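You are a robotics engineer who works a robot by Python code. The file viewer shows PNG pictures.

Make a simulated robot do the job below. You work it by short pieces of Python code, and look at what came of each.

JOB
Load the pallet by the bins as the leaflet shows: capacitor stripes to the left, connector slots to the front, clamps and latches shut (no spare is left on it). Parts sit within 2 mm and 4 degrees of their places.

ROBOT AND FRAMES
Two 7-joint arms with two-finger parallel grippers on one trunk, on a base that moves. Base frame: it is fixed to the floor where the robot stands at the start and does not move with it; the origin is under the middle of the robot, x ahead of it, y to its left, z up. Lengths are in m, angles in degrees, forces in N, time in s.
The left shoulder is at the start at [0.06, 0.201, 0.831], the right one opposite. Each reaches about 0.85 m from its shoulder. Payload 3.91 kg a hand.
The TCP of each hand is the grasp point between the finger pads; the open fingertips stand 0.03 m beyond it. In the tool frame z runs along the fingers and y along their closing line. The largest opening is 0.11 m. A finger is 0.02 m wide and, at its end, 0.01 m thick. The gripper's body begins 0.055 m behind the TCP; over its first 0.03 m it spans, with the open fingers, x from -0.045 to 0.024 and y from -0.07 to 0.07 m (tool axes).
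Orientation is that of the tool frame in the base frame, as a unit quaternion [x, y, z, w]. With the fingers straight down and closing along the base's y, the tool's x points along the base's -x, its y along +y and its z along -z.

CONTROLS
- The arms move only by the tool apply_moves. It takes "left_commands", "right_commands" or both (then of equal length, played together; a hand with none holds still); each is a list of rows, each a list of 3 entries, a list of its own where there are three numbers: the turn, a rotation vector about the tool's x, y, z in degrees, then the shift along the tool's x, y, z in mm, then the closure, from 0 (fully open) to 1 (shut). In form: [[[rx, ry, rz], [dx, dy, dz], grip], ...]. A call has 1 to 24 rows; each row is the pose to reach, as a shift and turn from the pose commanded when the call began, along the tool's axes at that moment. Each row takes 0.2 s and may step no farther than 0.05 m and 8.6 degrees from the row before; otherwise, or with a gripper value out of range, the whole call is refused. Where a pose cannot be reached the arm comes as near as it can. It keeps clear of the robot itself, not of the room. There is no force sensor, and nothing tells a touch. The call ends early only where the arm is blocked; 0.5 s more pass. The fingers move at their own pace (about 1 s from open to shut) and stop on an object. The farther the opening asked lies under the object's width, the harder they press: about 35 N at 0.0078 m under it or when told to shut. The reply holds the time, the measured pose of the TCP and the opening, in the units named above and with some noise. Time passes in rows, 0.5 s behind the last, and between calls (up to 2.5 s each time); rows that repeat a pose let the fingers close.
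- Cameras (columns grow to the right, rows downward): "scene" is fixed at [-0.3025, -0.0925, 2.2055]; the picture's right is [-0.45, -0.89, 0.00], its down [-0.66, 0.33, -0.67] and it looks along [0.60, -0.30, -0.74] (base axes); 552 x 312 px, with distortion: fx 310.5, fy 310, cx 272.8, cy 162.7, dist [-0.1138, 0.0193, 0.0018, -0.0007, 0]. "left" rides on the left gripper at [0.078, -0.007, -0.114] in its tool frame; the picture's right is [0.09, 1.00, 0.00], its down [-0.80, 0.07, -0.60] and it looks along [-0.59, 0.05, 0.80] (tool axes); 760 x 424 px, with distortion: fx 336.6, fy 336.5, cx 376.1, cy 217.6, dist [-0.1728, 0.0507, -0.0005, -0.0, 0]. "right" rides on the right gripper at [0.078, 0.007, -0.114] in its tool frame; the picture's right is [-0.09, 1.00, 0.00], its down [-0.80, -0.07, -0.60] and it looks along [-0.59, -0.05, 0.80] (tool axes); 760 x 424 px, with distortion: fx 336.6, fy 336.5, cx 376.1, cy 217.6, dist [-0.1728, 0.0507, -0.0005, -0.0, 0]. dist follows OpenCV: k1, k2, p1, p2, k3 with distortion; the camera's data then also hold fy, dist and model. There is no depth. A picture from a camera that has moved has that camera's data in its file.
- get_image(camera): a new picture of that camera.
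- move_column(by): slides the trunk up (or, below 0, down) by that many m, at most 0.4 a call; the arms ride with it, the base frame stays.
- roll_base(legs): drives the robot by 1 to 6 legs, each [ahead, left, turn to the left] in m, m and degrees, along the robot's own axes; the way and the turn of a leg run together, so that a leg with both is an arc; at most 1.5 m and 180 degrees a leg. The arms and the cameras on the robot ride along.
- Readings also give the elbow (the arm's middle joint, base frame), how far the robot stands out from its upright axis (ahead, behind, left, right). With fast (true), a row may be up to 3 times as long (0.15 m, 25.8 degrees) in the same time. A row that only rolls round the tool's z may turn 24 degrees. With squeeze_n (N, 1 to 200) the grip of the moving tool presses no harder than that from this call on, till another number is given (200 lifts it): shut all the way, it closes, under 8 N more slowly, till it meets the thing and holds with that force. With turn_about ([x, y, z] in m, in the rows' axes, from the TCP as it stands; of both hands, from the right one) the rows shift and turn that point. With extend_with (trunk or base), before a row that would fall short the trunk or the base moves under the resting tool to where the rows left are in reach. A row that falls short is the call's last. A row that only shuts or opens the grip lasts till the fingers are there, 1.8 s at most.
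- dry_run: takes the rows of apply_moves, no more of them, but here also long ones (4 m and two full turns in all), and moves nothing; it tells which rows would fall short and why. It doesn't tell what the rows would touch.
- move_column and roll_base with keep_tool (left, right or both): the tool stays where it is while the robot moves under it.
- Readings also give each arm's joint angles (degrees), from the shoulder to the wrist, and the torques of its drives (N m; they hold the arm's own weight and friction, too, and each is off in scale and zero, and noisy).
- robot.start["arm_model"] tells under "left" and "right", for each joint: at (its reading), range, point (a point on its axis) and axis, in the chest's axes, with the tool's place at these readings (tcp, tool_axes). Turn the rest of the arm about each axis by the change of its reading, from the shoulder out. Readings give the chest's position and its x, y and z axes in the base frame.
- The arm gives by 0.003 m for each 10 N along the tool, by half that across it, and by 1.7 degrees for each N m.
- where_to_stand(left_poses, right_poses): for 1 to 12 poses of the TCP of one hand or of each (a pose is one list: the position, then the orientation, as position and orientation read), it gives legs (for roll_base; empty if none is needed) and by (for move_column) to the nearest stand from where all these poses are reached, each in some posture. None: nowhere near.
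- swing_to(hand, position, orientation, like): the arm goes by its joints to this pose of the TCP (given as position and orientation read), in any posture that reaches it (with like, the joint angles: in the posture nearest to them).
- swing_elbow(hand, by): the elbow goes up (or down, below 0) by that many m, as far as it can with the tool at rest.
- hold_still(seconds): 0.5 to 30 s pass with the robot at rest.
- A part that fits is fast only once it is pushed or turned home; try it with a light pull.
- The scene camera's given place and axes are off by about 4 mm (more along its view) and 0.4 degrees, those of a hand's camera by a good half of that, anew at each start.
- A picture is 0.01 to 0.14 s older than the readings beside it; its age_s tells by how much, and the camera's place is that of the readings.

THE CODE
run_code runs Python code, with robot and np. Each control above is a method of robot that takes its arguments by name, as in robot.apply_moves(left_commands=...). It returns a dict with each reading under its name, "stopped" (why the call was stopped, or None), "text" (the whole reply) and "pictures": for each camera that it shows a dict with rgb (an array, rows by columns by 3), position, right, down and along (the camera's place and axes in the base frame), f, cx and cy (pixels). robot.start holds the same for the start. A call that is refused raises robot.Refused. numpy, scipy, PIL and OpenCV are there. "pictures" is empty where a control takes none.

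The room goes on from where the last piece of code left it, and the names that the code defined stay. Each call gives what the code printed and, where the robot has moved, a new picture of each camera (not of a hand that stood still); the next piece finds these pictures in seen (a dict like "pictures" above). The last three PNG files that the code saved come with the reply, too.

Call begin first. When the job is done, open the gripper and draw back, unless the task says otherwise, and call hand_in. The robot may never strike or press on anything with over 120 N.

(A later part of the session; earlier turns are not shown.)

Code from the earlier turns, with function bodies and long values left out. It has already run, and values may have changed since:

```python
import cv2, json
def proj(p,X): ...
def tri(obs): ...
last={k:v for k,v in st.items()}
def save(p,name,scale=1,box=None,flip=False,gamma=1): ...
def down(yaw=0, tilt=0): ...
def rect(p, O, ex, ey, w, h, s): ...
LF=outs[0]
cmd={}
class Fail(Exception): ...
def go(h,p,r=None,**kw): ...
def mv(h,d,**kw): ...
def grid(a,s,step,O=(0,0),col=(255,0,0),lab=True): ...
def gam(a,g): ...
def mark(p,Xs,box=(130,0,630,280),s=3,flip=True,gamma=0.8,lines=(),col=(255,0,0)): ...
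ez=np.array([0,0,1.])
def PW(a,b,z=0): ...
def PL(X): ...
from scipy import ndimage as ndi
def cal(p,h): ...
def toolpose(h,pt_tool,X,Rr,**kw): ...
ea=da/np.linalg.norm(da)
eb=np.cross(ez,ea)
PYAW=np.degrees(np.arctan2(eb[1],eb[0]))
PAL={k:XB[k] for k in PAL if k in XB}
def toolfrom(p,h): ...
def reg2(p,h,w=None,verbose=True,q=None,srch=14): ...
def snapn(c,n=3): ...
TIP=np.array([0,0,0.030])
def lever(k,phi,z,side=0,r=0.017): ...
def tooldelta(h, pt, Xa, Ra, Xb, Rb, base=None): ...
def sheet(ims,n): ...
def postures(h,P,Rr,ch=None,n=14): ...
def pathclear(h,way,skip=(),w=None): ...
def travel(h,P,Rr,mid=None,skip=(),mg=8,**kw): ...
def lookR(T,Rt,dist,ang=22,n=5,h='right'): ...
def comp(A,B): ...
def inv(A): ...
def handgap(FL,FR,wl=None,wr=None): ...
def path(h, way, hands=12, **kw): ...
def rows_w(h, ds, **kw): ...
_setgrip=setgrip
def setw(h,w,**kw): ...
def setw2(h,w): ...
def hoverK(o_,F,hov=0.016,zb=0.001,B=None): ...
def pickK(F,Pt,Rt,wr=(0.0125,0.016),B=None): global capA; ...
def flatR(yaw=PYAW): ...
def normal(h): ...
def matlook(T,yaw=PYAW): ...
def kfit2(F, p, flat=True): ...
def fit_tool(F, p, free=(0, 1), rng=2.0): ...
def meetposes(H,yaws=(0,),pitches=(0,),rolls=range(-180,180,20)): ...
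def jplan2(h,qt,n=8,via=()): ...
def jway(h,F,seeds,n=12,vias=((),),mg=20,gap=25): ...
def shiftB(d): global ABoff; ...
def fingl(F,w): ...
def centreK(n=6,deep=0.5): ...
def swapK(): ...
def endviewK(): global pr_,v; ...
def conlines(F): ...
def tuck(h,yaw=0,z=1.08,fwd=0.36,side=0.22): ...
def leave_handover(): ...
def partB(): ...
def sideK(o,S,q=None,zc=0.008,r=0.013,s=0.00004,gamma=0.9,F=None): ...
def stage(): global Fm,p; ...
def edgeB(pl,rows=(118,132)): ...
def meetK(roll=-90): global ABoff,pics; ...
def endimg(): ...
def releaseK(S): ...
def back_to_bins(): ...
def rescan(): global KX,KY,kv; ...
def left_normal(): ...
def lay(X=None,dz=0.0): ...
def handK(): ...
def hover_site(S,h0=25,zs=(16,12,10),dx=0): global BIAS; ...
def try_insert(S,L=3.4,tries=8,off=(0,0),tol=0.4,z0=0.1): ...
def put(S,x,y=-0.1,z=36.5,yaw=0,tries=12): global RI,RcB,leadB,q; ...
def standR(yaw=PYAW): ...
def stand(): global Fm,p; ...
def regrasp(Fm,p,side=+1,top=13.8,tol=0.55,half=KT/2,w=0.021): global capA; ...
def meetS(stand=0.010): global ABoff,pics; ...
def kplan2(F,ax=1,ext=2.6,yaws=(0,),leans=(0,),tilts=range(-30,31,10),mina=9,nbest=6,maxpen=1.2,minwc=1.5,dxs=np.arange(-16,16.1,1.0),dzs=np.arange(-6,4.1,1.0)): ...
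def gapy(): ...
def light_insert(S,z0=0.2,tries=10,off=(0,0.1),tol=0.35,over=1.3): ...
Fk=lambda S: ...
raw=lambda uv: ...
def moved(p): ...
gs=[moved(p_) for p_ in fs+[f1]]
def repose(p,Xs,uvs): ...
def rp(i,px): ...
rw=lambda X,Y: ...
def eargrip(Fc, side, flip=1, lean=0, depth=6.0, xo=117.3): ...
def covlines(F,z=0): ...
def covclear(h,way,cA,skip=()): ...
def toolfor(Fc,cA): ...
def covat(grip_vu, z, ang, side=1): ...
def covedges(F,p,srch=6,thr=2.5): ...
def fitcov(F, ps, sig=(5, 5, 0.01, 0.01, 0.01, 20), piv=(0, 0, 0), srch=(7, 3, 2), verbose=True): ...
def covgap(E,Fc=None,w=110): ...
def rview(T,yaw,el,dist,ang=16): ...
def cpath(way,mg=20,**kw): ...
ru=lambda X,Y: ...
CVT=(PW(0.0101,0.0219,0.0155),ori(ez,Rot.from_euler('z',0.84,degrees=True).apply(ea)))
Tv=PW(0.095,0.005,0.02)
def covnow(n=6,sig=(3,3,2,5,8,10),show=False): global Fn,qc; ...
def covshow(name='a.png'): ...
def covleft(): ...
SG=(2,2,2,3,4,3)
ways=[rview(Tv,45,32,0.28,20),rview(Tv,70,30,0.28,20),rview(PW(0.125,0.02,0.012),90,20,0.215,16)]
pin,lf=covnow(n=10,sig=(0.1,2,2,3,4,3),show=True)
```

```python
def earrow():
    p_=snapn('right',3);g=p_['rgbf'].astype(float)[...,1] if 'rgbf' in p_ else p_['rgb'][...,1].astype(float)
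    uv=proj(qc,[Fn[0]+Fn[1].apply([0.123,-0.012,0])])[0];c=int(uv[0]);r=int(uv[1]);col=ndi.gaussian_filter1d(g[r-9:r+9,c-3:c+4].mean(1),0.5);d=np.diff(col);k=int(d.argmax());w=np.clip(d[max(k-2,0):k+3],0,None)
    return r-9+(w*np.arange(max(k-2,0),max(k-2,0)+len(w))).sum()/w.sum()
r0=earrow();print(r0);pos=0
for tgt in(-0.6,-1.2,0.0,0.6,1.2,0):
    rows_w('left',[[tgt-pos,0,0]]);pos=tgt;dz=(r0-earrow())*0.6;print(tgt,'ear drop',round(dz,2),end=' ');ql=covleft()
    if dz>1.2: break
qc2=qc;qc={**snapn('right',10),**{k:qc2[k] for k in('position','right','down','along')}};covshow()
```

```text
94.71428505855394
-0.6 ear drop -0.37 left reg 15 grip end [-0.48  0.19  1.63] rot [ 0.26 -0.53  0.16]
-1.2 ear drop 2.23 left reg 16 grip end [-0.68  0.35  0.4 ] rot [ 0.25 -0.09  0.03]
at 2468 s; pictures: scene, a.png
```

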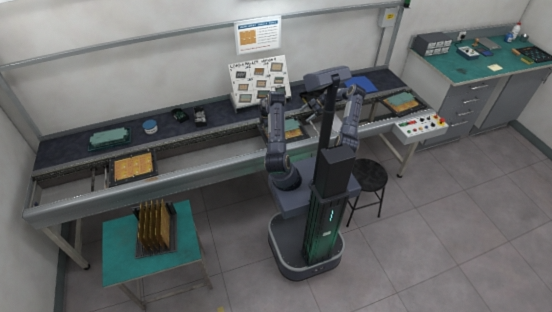

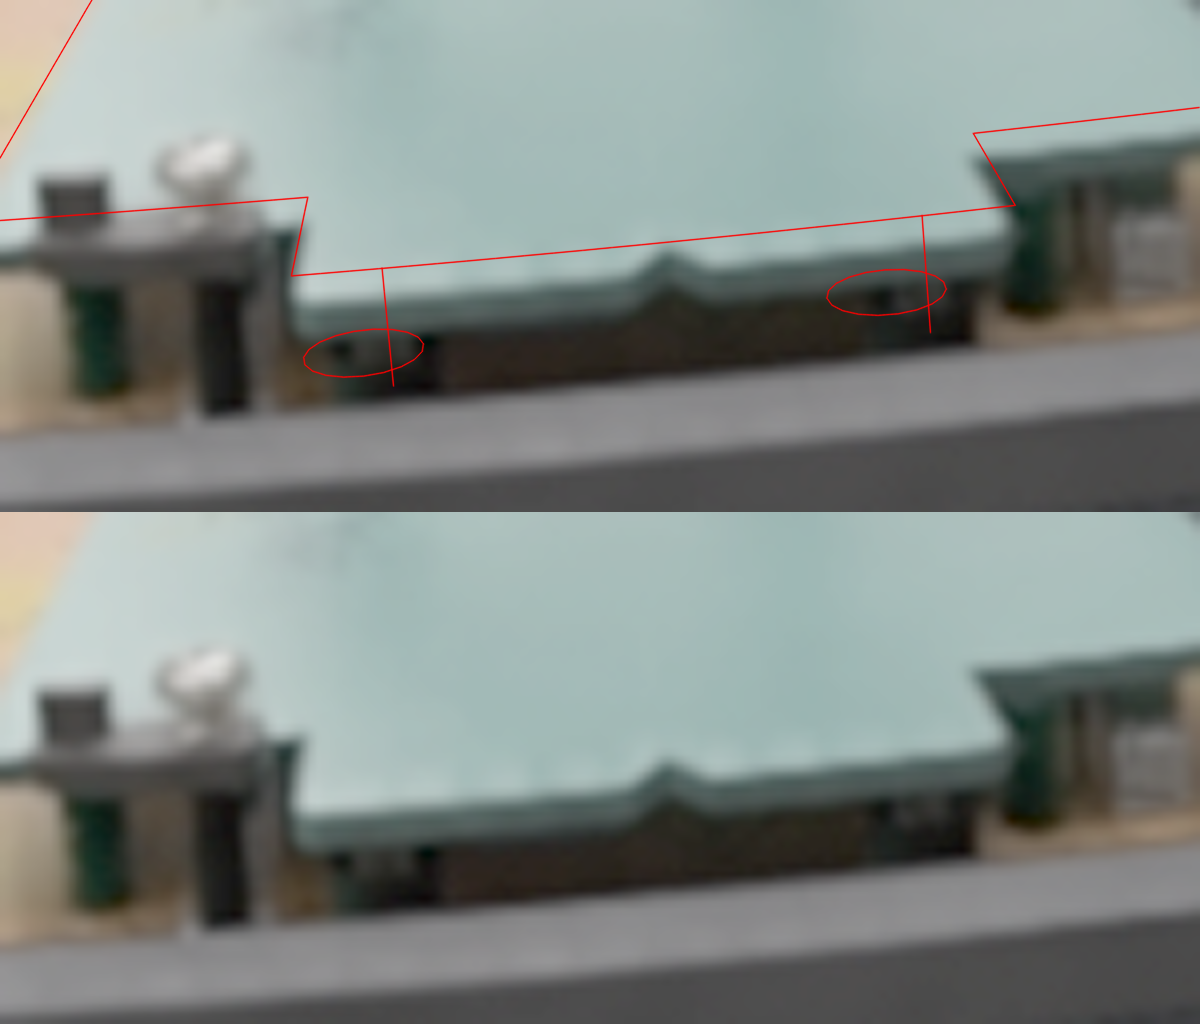

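```python
rows_w('left',[[0,0,-0.7]]);ql=covleft();print('ear',round((r0-earrow())*0.6,2))
print(_setgrip('left',w=0.062,squeeze_n=40));print('ear',round((r0-earrow())*0.6,2))
rows_w('left',[[-0.5,0,3],[-1,0,7],[-1,0,14],[-1,0,30],[-1,0,60]]);print('ear',round((r0-earrow())*0.6,2))
ql=reg2(snapn('left',6),'left');Fs=fitcov(CVT,[ql],sig=(3,3,0.3,1,1,10));print((PL(Fs[0])*1e3).round(2),(CVT[1].inv()*Fs[1]).as_rotvec(degrees=True).round(2))
qc={**snapn('right',10),**{k:qc2[k] for k in('position','right','down','along')}};covshow()
```

```text
left reg 15 grip end [-0.91  0.38  0.64] rot [ 0.33 -0.02  0.04]
ear 2.34
0.0619
ear 2.66
ear 2.68
reg2 left 20 [-0.3 -0.8  0.6  1.8  0.1 -1.5] 0.06
fitcov [108] [-0.6   0.38 -1.72  0.23 -0.28  3.13] 0.12
[ 9.49 22.27 13.78] [ 0.01 -0.02  0.18]
at 2471 s; pictures: scene, left, a.png
```

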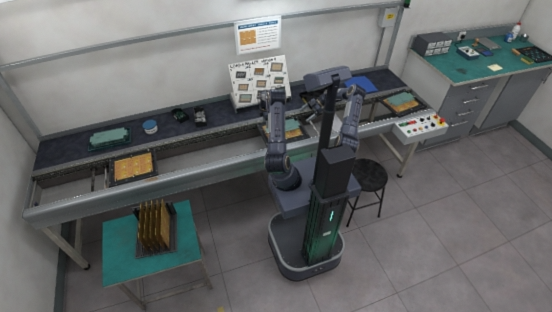

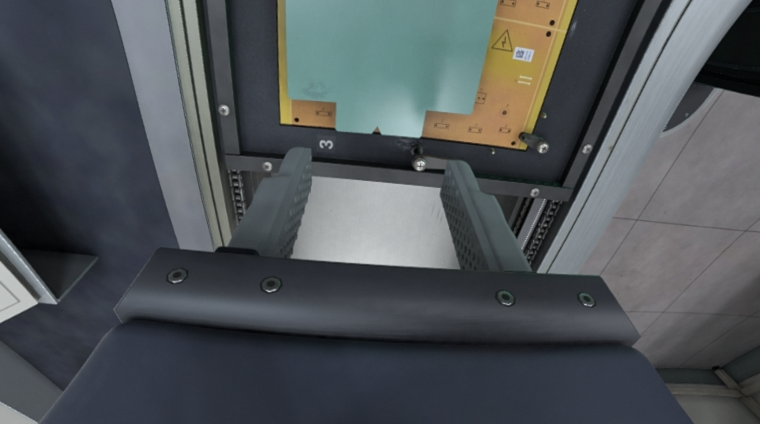

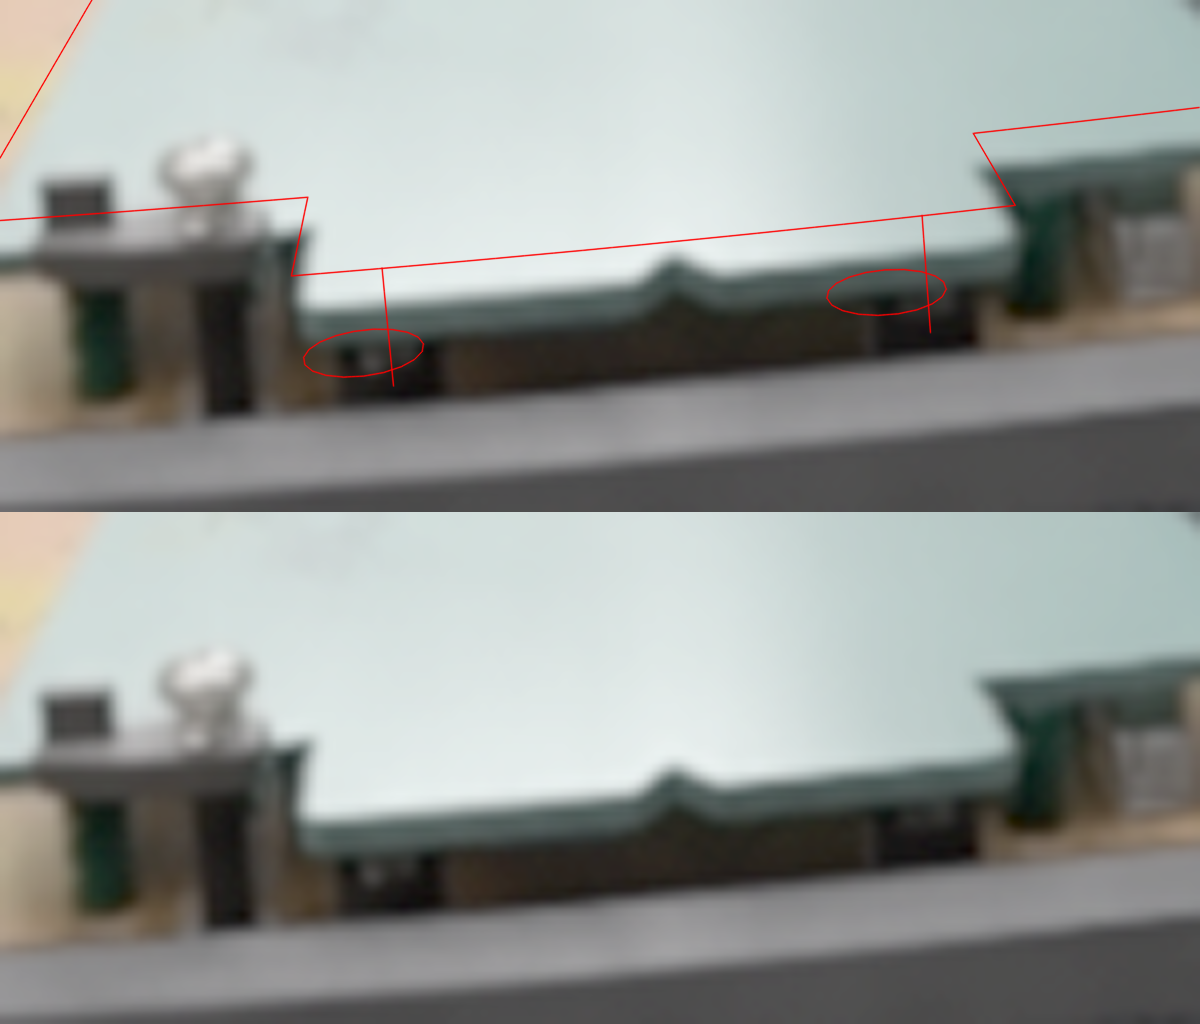

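```python
mv('left',[0,0,0.08]);tuck('left');mv('right',[0,0,0.08])
tuck('right')
cv=[]
for T_,yaw,tilt,dist in((PW(0.0,-0.005,0.01),0,0,0.29),(PW(0.115,0.03,0.015),20,0,0.23),(PW(0.105,0.02,0.015),75,5,0.23),(PW(-0.11,-0.005,0.015),-10,0,0.23),(PW(-0.11,-0.005,0.015),-60,5,0.23)):
    try: cv.append(reg2(lookR(T_,down(PYAW+yaw,tilt),dist,ang=20,n=6),'right'))
    except Fail as e: print(str(e)[:200])
Fs=fitcov(CVT,[q_ for q_ in cv if q_['nreg']>12],sig=(3,3,2,8,8,10));print((PL(Fs[0])*1e3).round(2),(CVT[1].inv()*Fs[1]).as_rotvec(degrees=True).round(2))
save(grid(gam(rect(cv[0],PW(0,0,0.015),ea,-eb,1320,1000,0.00024),0.7),0.00024,0.02,(0,0)),'a.png')
```

```text
reg2 right 46 [ 1.   1.6 -2.1 -2.9  2.6  1.1] 0.1
reg2 right 33 [-0.4  1.9 -2.6 -1.6  0.8  0.4] 0.16
reg2 right 10 [-0.3  0.7 -2.3 -1.9  0.5  0.3] 0.06
reg2 right 47 [ 0.6  1.1 -2.8 -4.6  3.3 -0.2] 0.08
reg2 right 26 [ 1.2 -0.3 -3.2 -0.2  3.   1.9] 0.09
fitcov [210, 244, 239, 144] [-0.54  0.29 -0.69  3.26 -1.42  1.5 ] 0.14
[ 9.56 22.19 14.81] [ 0.19 -0.08  0.09]
at 2493 s; pictures: scene, right, left, a.png
```

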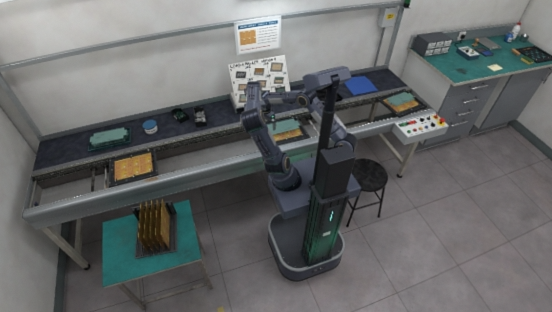

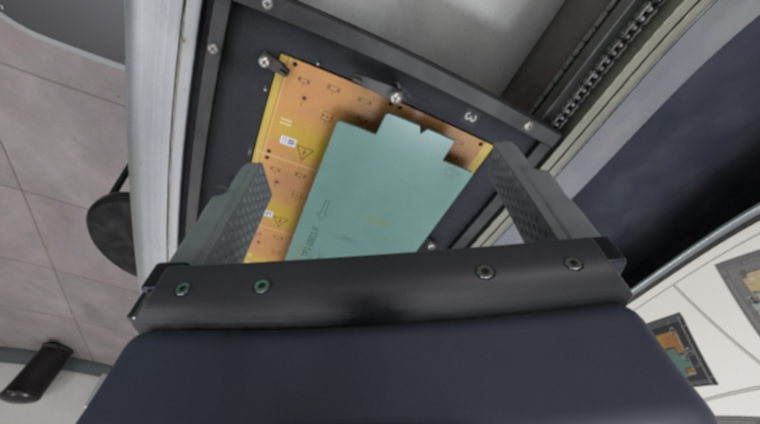

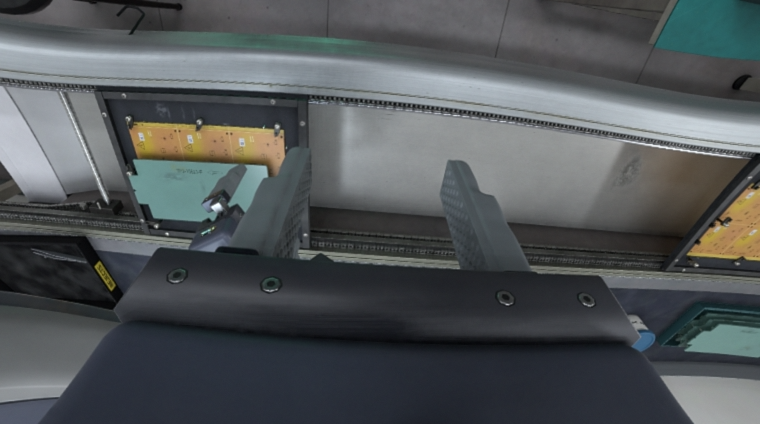

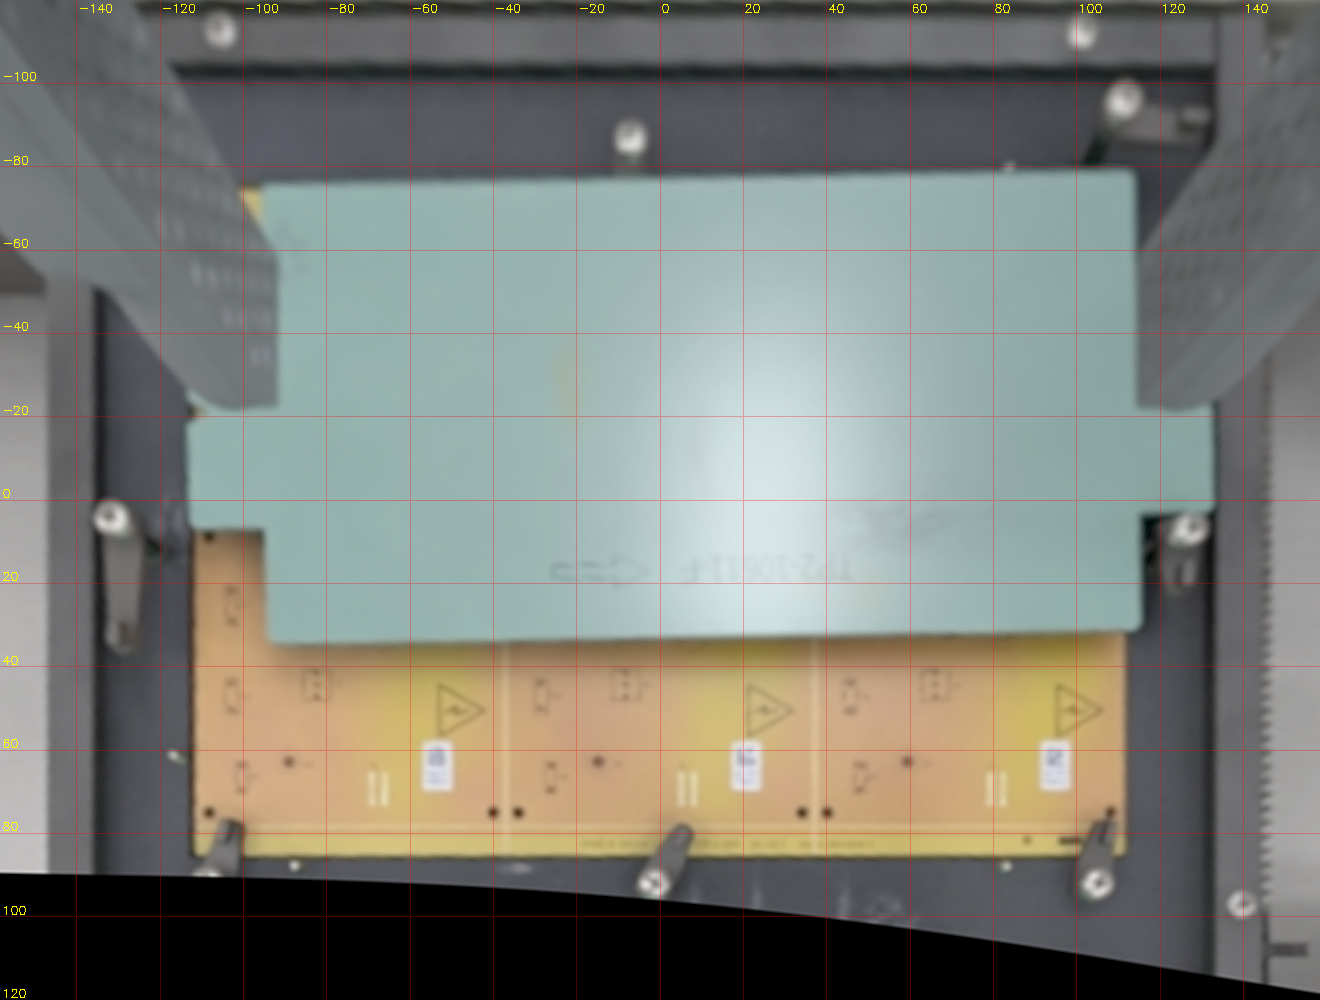

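```python
def lv(q,k,z=0.0185,L=0.02,s=0.00016,n=400,g=0.55):
    c=PL(PAL[k]);a=np.ascontiguousarray(gam(rect(q,PW(c[0],c[1],z),ea,-eb,n,n,s),g));m=(n-1)/2
    for ph in range(0,360,15):
        d=np.array([np.cos(np.radians(ph)),-np.sin(np.radians(ph))]);cv2.line(a,tuple((m+d*(L+.002)/s).astype(int)),tuple((m+d*(L+.005)/s).astype(int)),(255,0,0),1,cv2.LINE_AA)
        if ph%30==0: cv2.putText(a,str(ph),tuple((m+d*(L+.0085)/s+[-10,4]).astype(int)),0,0.4,(255,255,0),1)
    cv2.circle(a,(n//2,n//2),2,(255,0,0),1);return a
row=lambda qs_,k,**kw:[lv(q_,k,**kw) for q_ in qs_]
save(sheet(row([gs[0],gs[1],cv[3],cv[4]],'lL',L=0.033,s=0.00022)+row([gs[0],gs[1],cv[1],cv[2]],'lR',L=0.015,s=0.00013)+row([gs[0],gs[1],cv[1],cv[2]],'lB',L=0.021),4),'a.png')
save(np.hstack([mark(LF,[],box=(95,90,210,180),s=7,gamma=0.7)]),'b.png')
```

```text
at 2493 s; pictures: a.png, b.png
```

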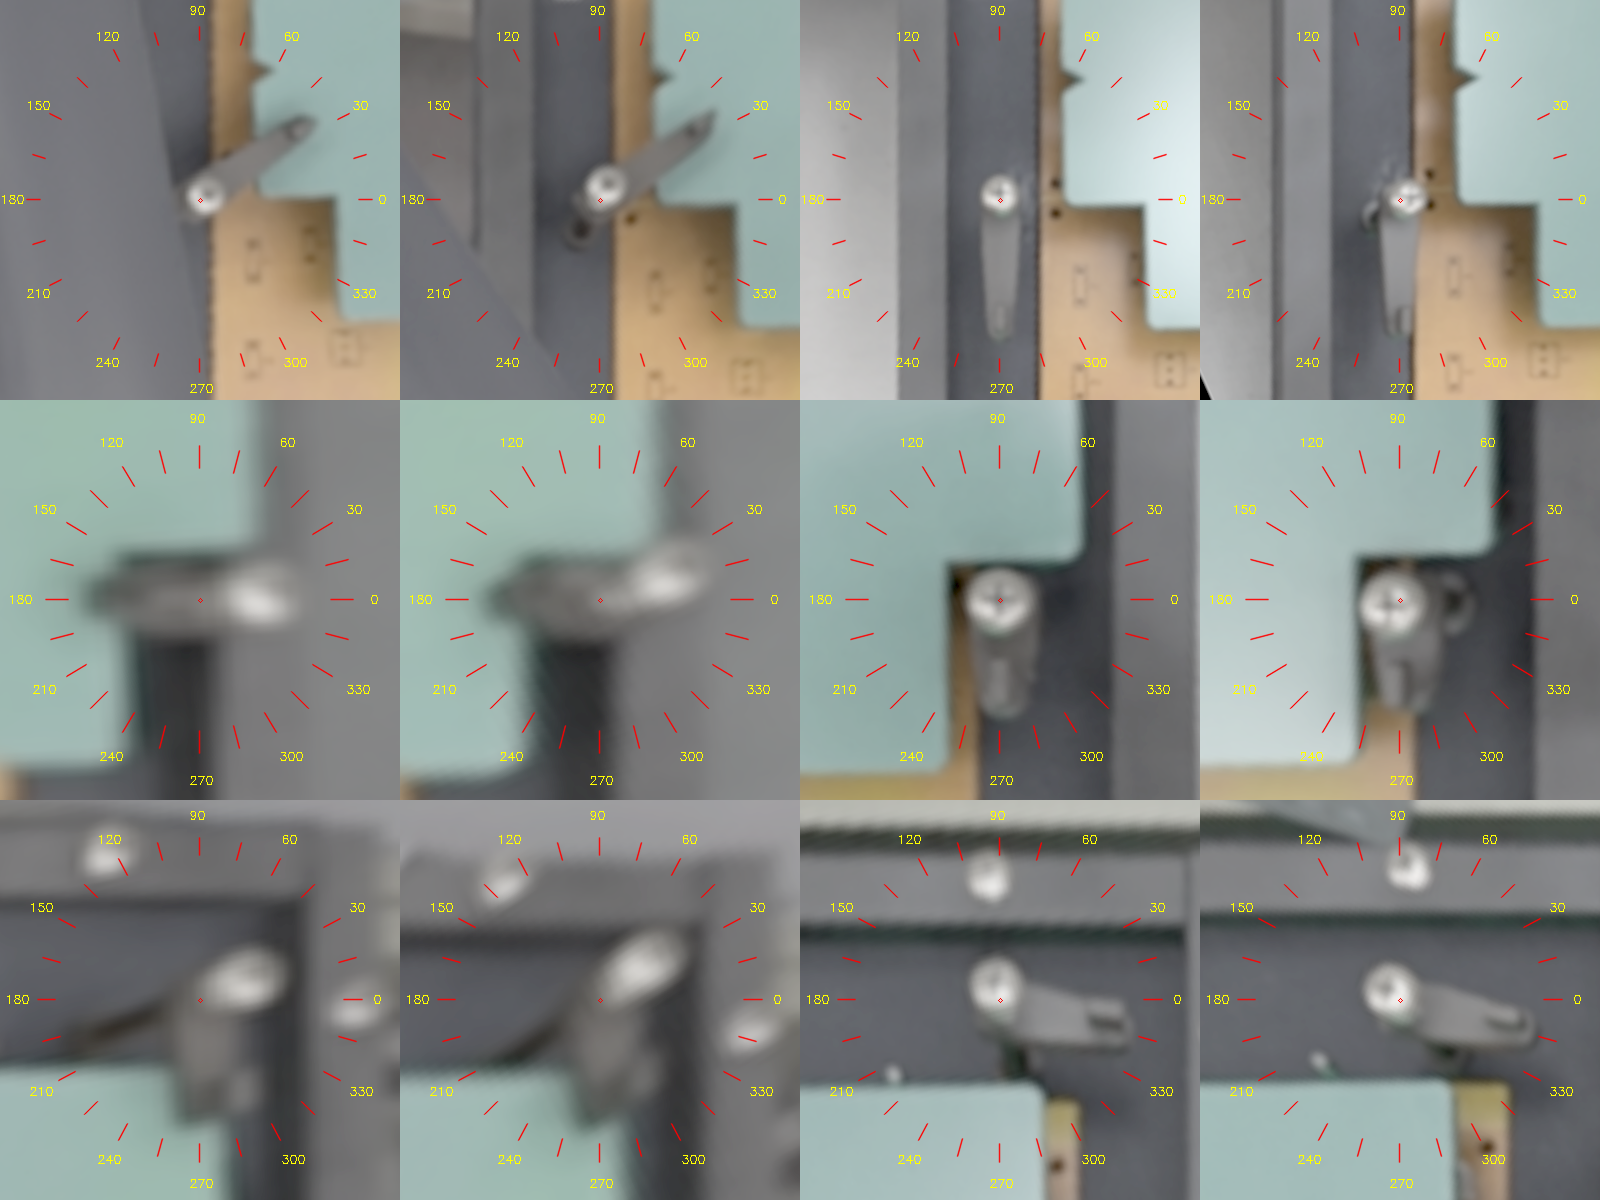

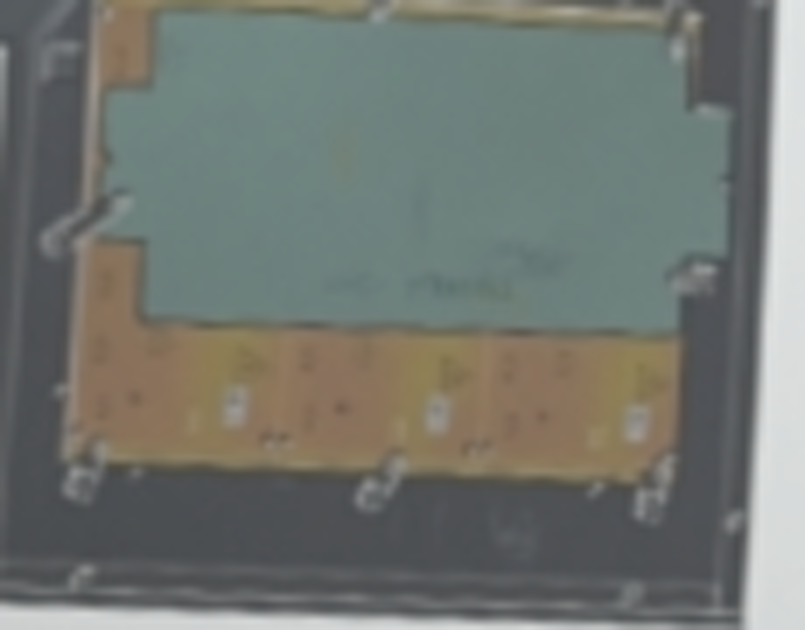

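```python
print(TIP)
PAL['lB']=PW(0.1079,0.0896,0.0233);PAL['lR']=PW(0.1232,-0.0097,0.0232)
for k,phs,r in(('lR',(270,168),0.017),('lB',(350,260),0.021),('lL',(270,399),0.031)):
    for ph in phs:
        X,Rr=lever(k,ph,0.0175,180,r);P=X-Rr.apply(TIP);print(k,ph,[(m_,np.round(q_).astype(int).tolist()) for m_,q_ in postures('right',P,Rr)[:3]],round(handgap(cmd['left'],(P,Rr))))
o_=[(cv[3],proj(cv[3],[PW(-0.1275+0*0.00022,-0.0069+(199.5-193)*0.00022,0.0185)])[0]),(cv[4],proj(cv[4],[PW(-0.1275+(208-199.5)*0.00022,-0.0069+(199.5-197)*0.00022,0.0185)])[0])];X,r=tri(o_);print(PL(X)*1e3,r)
```

```text
[0.   0.   0.03]
lR 270 [(63, [-11, 50, -6, 89, -22, 46, 24]), (63, [-28, 55, -32, 89, 9, 44, 2]), (44, [24, 63, 51, 89, 109, -71, -128])] 303
lR 168 [(60, [-29, 58, -32, 83, 10, 47, 105]), (46, [18, 63, 44, 83, 114, -69, -29]), (39, [-46, 79, -72, 83, -122, -64, -104])] 277
lB 350 [(51, [-3, 65, 6, 56, -28, 64, -61]), (48, [-21, 70, -38, 56, 18, 62, -83]), (40, [12, 71, 41, 56, 118, -75, 131])] 365
lB 260 [(54, [-11, 64, -6, 61, -17, 60, 27]), (50, [-23, 68, -33, 61, 12, 59, 12]), (36, [15, 74, 52, 61, 108, -79, -131])] 313
lL 270 [(48, [-35, 70, -3, 65, -17, 57, 44]), (43, [-51, 75, -36, 65, 22, 58, 23]), (38, [-10, 80, 48, 65, 111, -76, -113])] 110
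lL 399 [(44, [-22, 74, 15, 55, -35, 66, -83]), (43, [-38, 75, -21, 55, 4, 62, -101]), (37, [-10, 81, 45, 55, 115, -77, 107])] 170
[-127.4804   -7.5929   24.1314] [[0.0, -0.1], [0.1, 0.1]]
at 2493 s; pictures: none, as the robot has not moved
```

```python
PAL['lL']=PW(-0.1275,-0.0073,0.0233);CVF=Fs
def where2(h,n=4):
    p_=snapn(h,n);q=reg2(p_,h,verbose=False)
    if q['nreg']<18:
        q=cal(p_,h);q=dict(q);q['position']=q['position']+KOFF[h];G=fitcov(CVF,[q],sig=(2,2,1,3,3,4),srch=(6,3,2),verbose=False);T=comp(CVF,inv(G))
        q['position']=T[0]+T[1].apply(q['position'])
        for k in('right','down','along'): q[k]=T[1].apply(q[k])
        q['nreg']=-len(covedges(CVF,q,2)[0])
    else: KOFF[h]=q['position']-cal(p_,h)['position']
    return (*toolfrom(q,h),q)
KOFF={'right':np.array([0,0.0015,-0.0026]),'left':np.zeros(3)}
def tipstate(k,h='right'):
    P,Rm,q=where2(h);X=PL(P+Rm.apply(TIP))*1e3;c=PL(PAL[k])*1e3;d=X[:2]-c[:2];x=Rm.apply([1,0,0])
    print(k,'r %.1f ang %.1f z %.1f yaw %.1f'%(np.hypot(*d),np.degrees(np.arctan2(d[1],d[0]))%360,X[2]-0*0.45,np.degrees(np.arctan2(x@eb,x@ea))%360),q['nreg']);return P,Rm,q
def fork_hover(k,ph,r,w,h='right',z=0.029):
    setw2(h,w);X,Rr=lever(k,ph,z,180,r);travel(h,X+0.05*ez-Rr.apply(TIP),Rr);toolpose(h,TIP,X,Rr,step=0.015)
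    for i in range(4):
        P,Rm,q=tipstate(k,h);Xa=P+Rm.apply(TIP)
        if np.abs(X-Xa).max()<0.0007 or i==3: break
        go(h,*tooldelta(h,TIP,Xa,Rm,Xa+(X-Xa)*0.8,Rr),free=False,chk=False)
    return q
def fshow(q,k,L):
    F=toolfrom(q,q['h']);uv=proj(q,[F[0]+F[1].apply([0,0,0.035])])[0].round().astype(int)
    return np.hstack([mark(q,[],box=(uv[0]-50,uv[1]-50,uv[0]+50,uv[1]+50),s=5,gamma=0.6),lv(q,k,L=L,n=500,s=(L+0.012)/250)])
q=fork_hover('lL',270,0.031,0.010);print(last['right_width']);save(fshow(q,'lL',0.033),'a.png')
```

```text
lL r 30.7 ang 269.3 z 28.2 yaw 269.8 41
lL r 31.4 ang 269.3 z 29.1 yaw 270.0 40
0.0099
at 2500 s; pictures: scene, right, a.png
```

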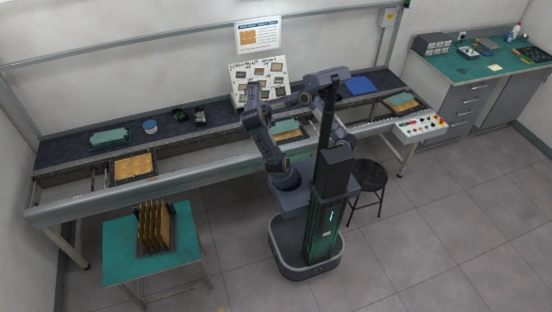

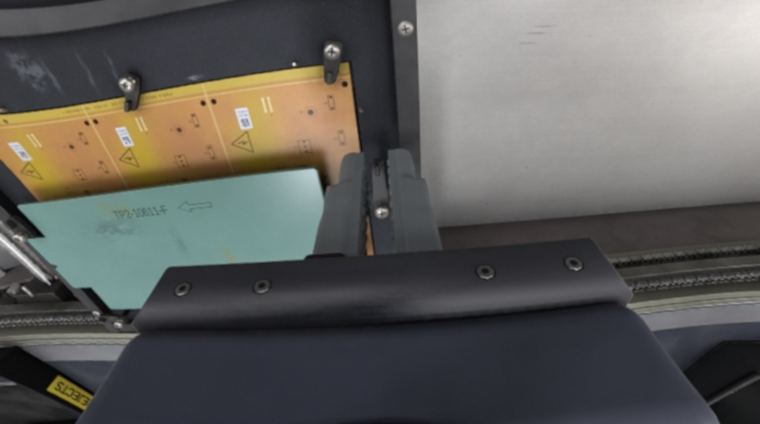

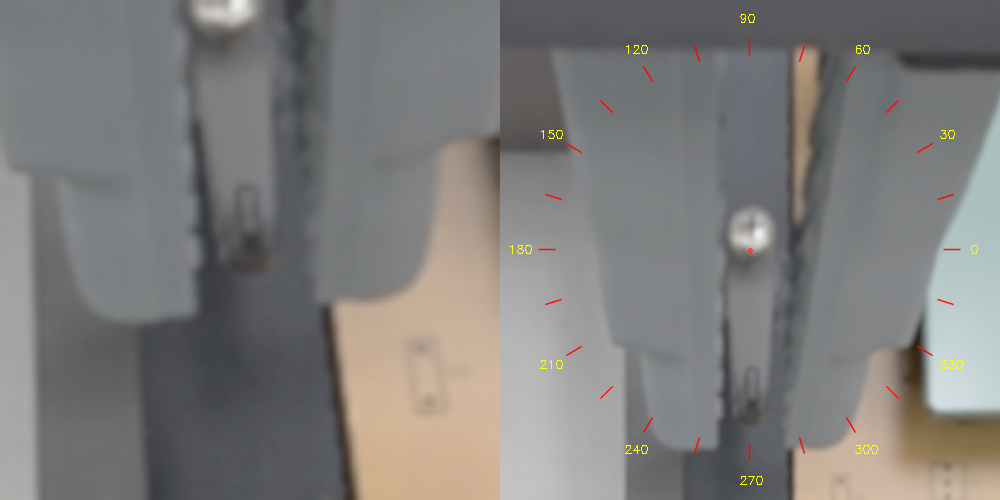

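```python
def fork_down(k,ph,r,z=0.017,h='right'):
    P,Rm,q=where2(h);Xa=P+Rm.apply(TIP);X,Rr=lever(k,ph,z,180,r)
    path(h,[tooldelta(h,TIP,Xa,Rm,X+0.005*ez,Rr),tooldelta(h,TIP,Xa,Rm,X,Rr)],step=0.004,free=False);return tipstate(k,h)[2]
def fork_arc(k,ph0,ph1,r,z=0.017,h='right',dphi=4):
    P,Rm,q=where2(h);Xa=P+Rm.apply(TIP);n=int(np.ceil(abs(ph1-ph0)/dphi))
    path(h,[tooldelta(h,TIP,Xa,Rm,*lever(k,ph,z,180,r)) for ph in np.linspace(ph0,ph1,n+1)[1:]],free=False);return tipstate(k,h)[2]
q1_=fork_down('lL',270,0.031);q2_=fork_arc('lL',270,305,0.031)
save(np.vstack([fshow(q1_,'lL',0.033),fshow(q2_,'lL',0.033)]),'a.png')
```

```text
lL r 31.7 ang 271.4 z 17.4 yaw 270.0 36
lL r 30.8 ang 305.9 z 17.7 yaw 305.1 -89
at 2504 s; pictures: scene, right, a.png
```

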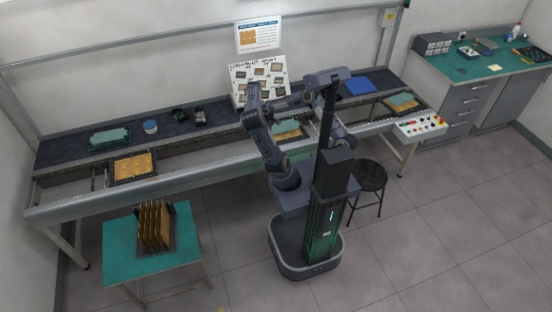

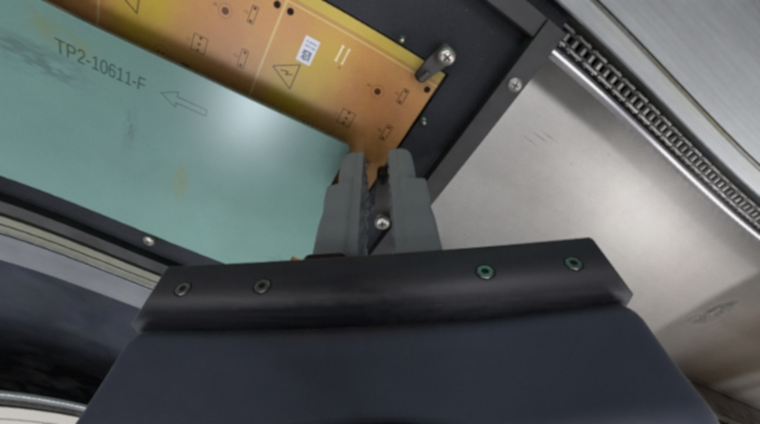

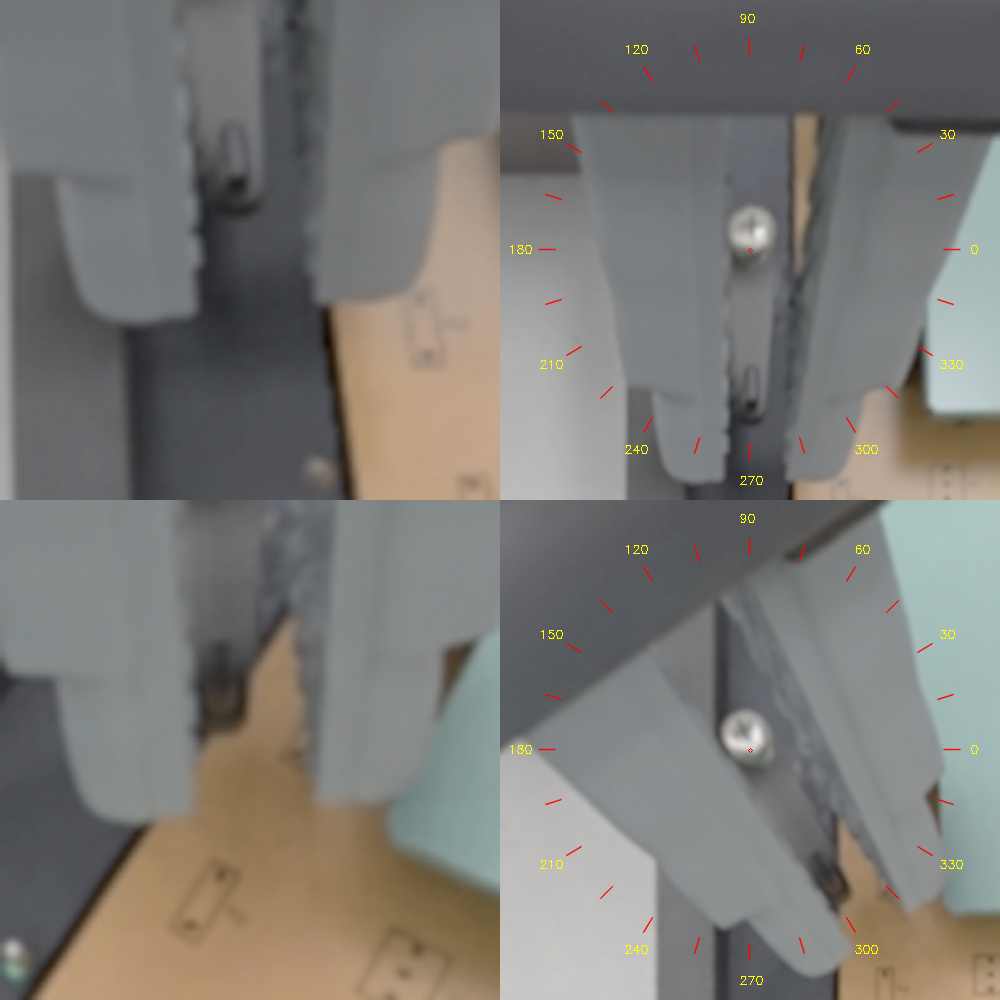

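```python
q1_=fork_arc('lL',305,345,0.031);q2_=fork_arc('lL',345,368,0.031,dphi=3)
save(np.vstack([fshow(q1_,'lL',0.033),fshow(q2_,'lL',0.033)]),'a.png')
```

```text
lL r 29.6 ang 344.4 z 18.2 yaw 345.1 -97
lL r 30.6 ang 8.3 z 17.8 yaw 7.6 22
at 2508 s; pictures: scene, right, a.png
```

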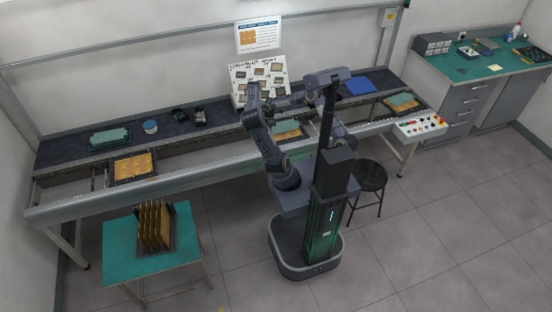

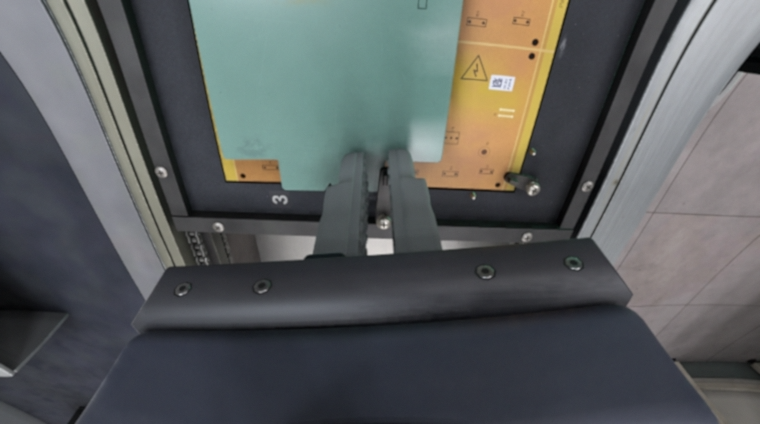

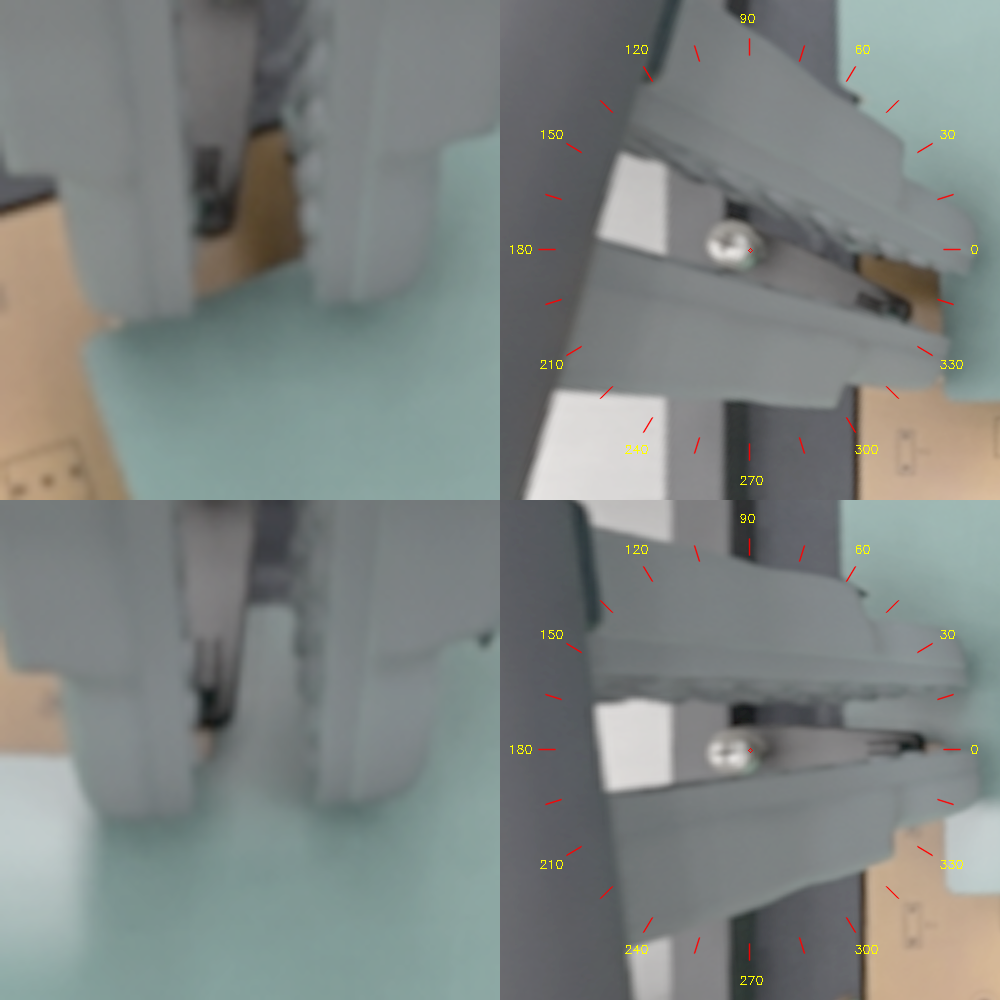

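```python
q1_=fork_arc('lL',368,385,0.031,dphi=3);print(fitcov(CVF,[q1_],sig=(2,2,0.3,1,1,10))[0]-CVF[0])
q1_=fork_arc('lL',385,400.5,0.031,dphi=3)
def fork_up(k,ph,r,back,h='right'):
    P,Rm,q=where2(h);Xa=P+Rm.apply(TIP)
    path(h,[tooldelta(h,TIP,Xa,Rm,*lever(k,ph+back,z,180,r)) for z in(0.0185,0.024,0.032)],free=False,step=0.005)
    mv(h,[0,0,0.02]);setw(h,0.06);return where2(h,8)[2]
q2_=fork_up('lL',400.5,0.031,-3)
save(np.vstack([fshow(q1_,'lL',0.033),fshow(q2_,'lL',0.033)]),'a.png')
```

```text
lL r 30.7 ang 24.7 z 17.7 yaw 25.0 24
fitcov [86] [-0.09  0.03 -0.6   0.37 -0.07  1.5 ] 0.18
[ 0.      0.0001 -0.0006]
lL r 30.9 ang 41.1 z 17.9 yaw 40.5 30
at 2514 s; pictures: scene, right, a.png
```

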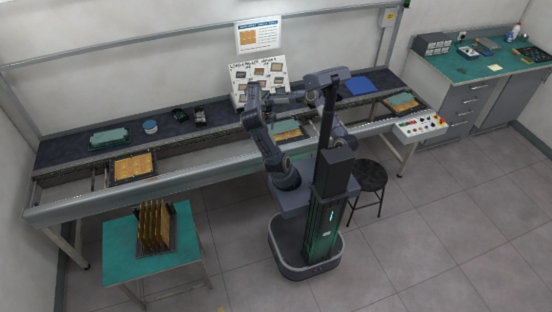

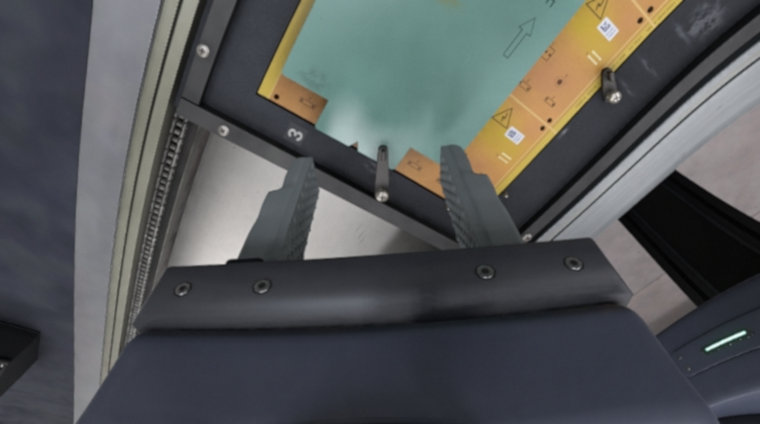

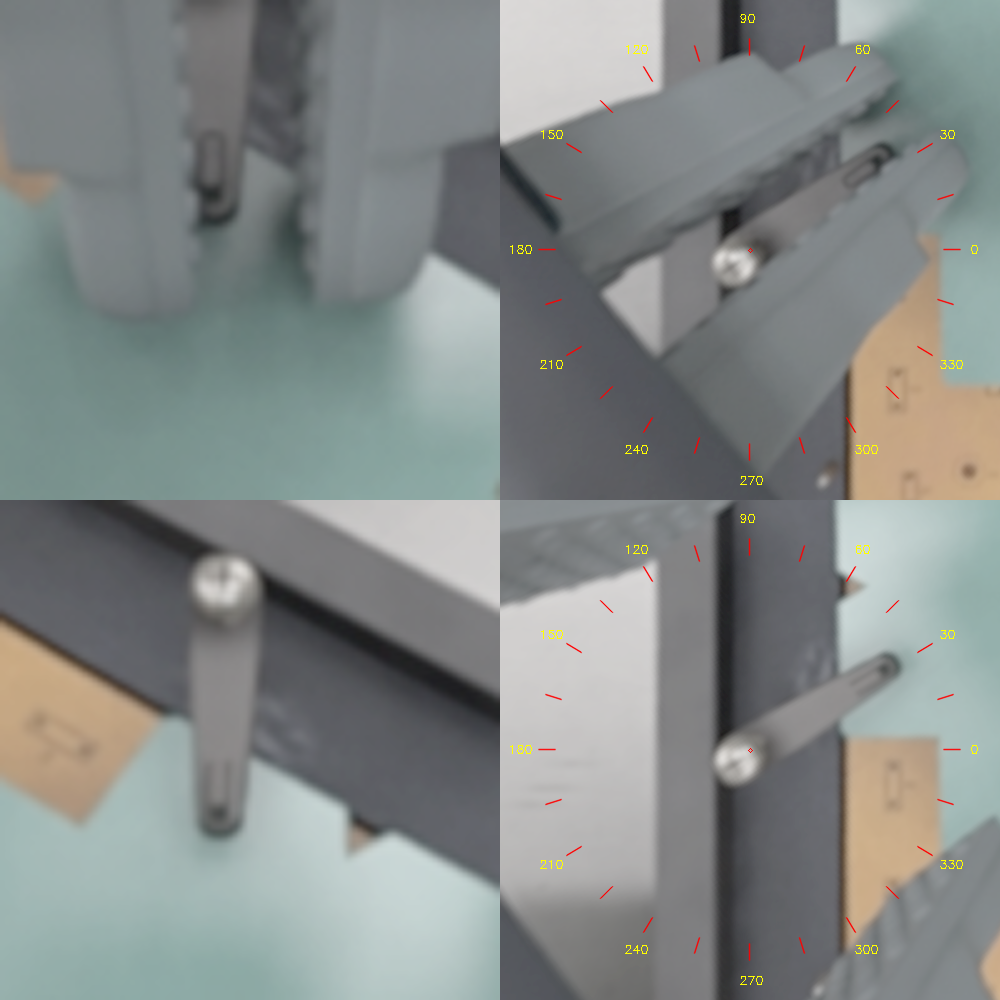

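```python
mv('right',[0,0,0.04])
q=fork_hover('lB',350,0.021,0.0105);print(last['right_width'],np.round(last['right_joint angles']));save(fshow(q,'lB',0.022),'a.png')
```

```text
lB r 20.8 ang 349.3 z 30.4 yaw 350.3 -84
lB r 20.2 ang 348.7 z 29.4 yaw 349.8 -84
lB r 21.0 ang 348.4 z 28.6 yaw 349.8 -84
0.0105 [  0.  64.  13.  56. -34.  66. -58.]
at 2521 s; pictures: scene, right, a.png
```

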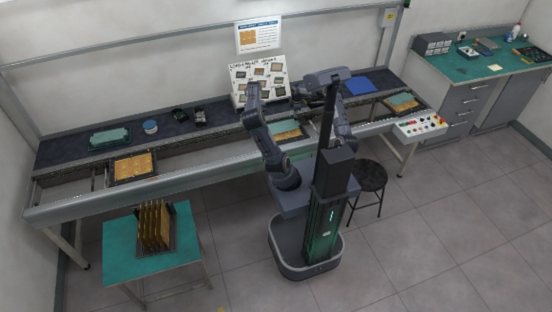

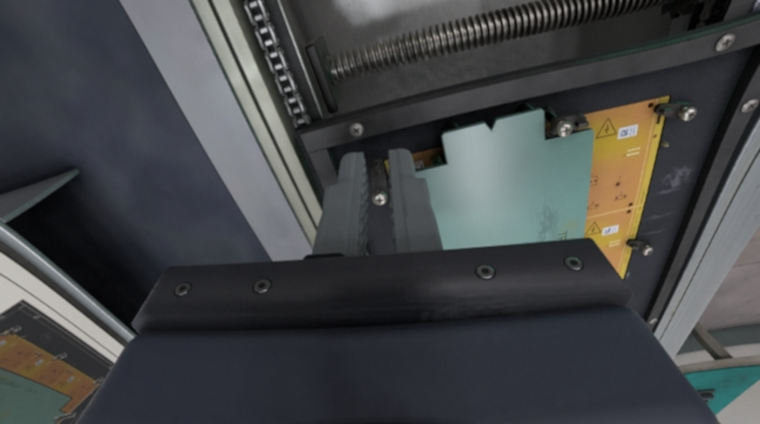

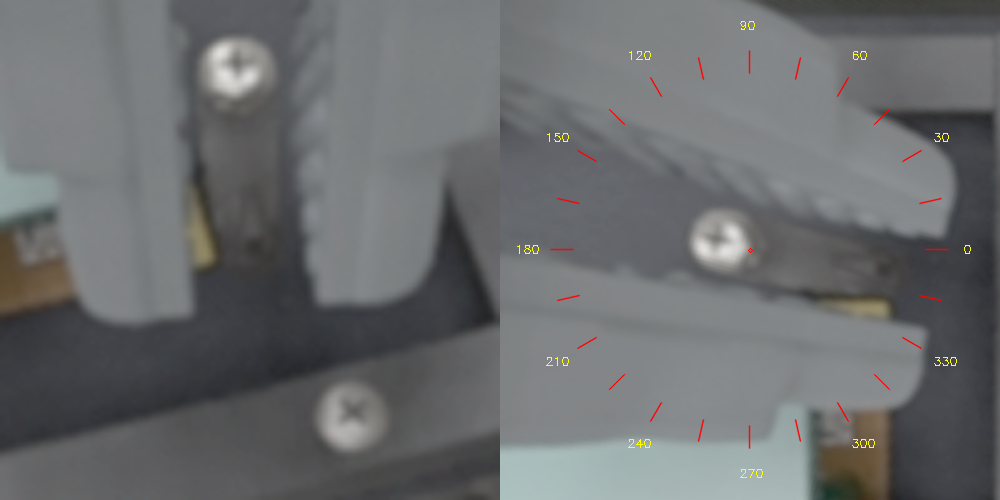

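```python
q0_=fork_down('lB',350,0.021,z=0.0172);q1_=fork_arc('lB',350,315,0.021,z=0.0172);q2_=fork_arc('lB',315,280,0.021,z=0.0172)
save(np.vstack([fshow(q1_,'lB',0.022),fshow(q2_,'lB',0.022)]),'a.png')
```

```text
lB r 20.3 ang 352.1 z 18.5 yaw 350.2 -81
lB r 21.6 ang 315.9 z 16.3 yaw 315.0 30
reg2: too few 1
lB r 20.4 ang 279.4 z 15.5 yaw 279.8 -120
at 2527 s; pictures: scene, right, a.png
```

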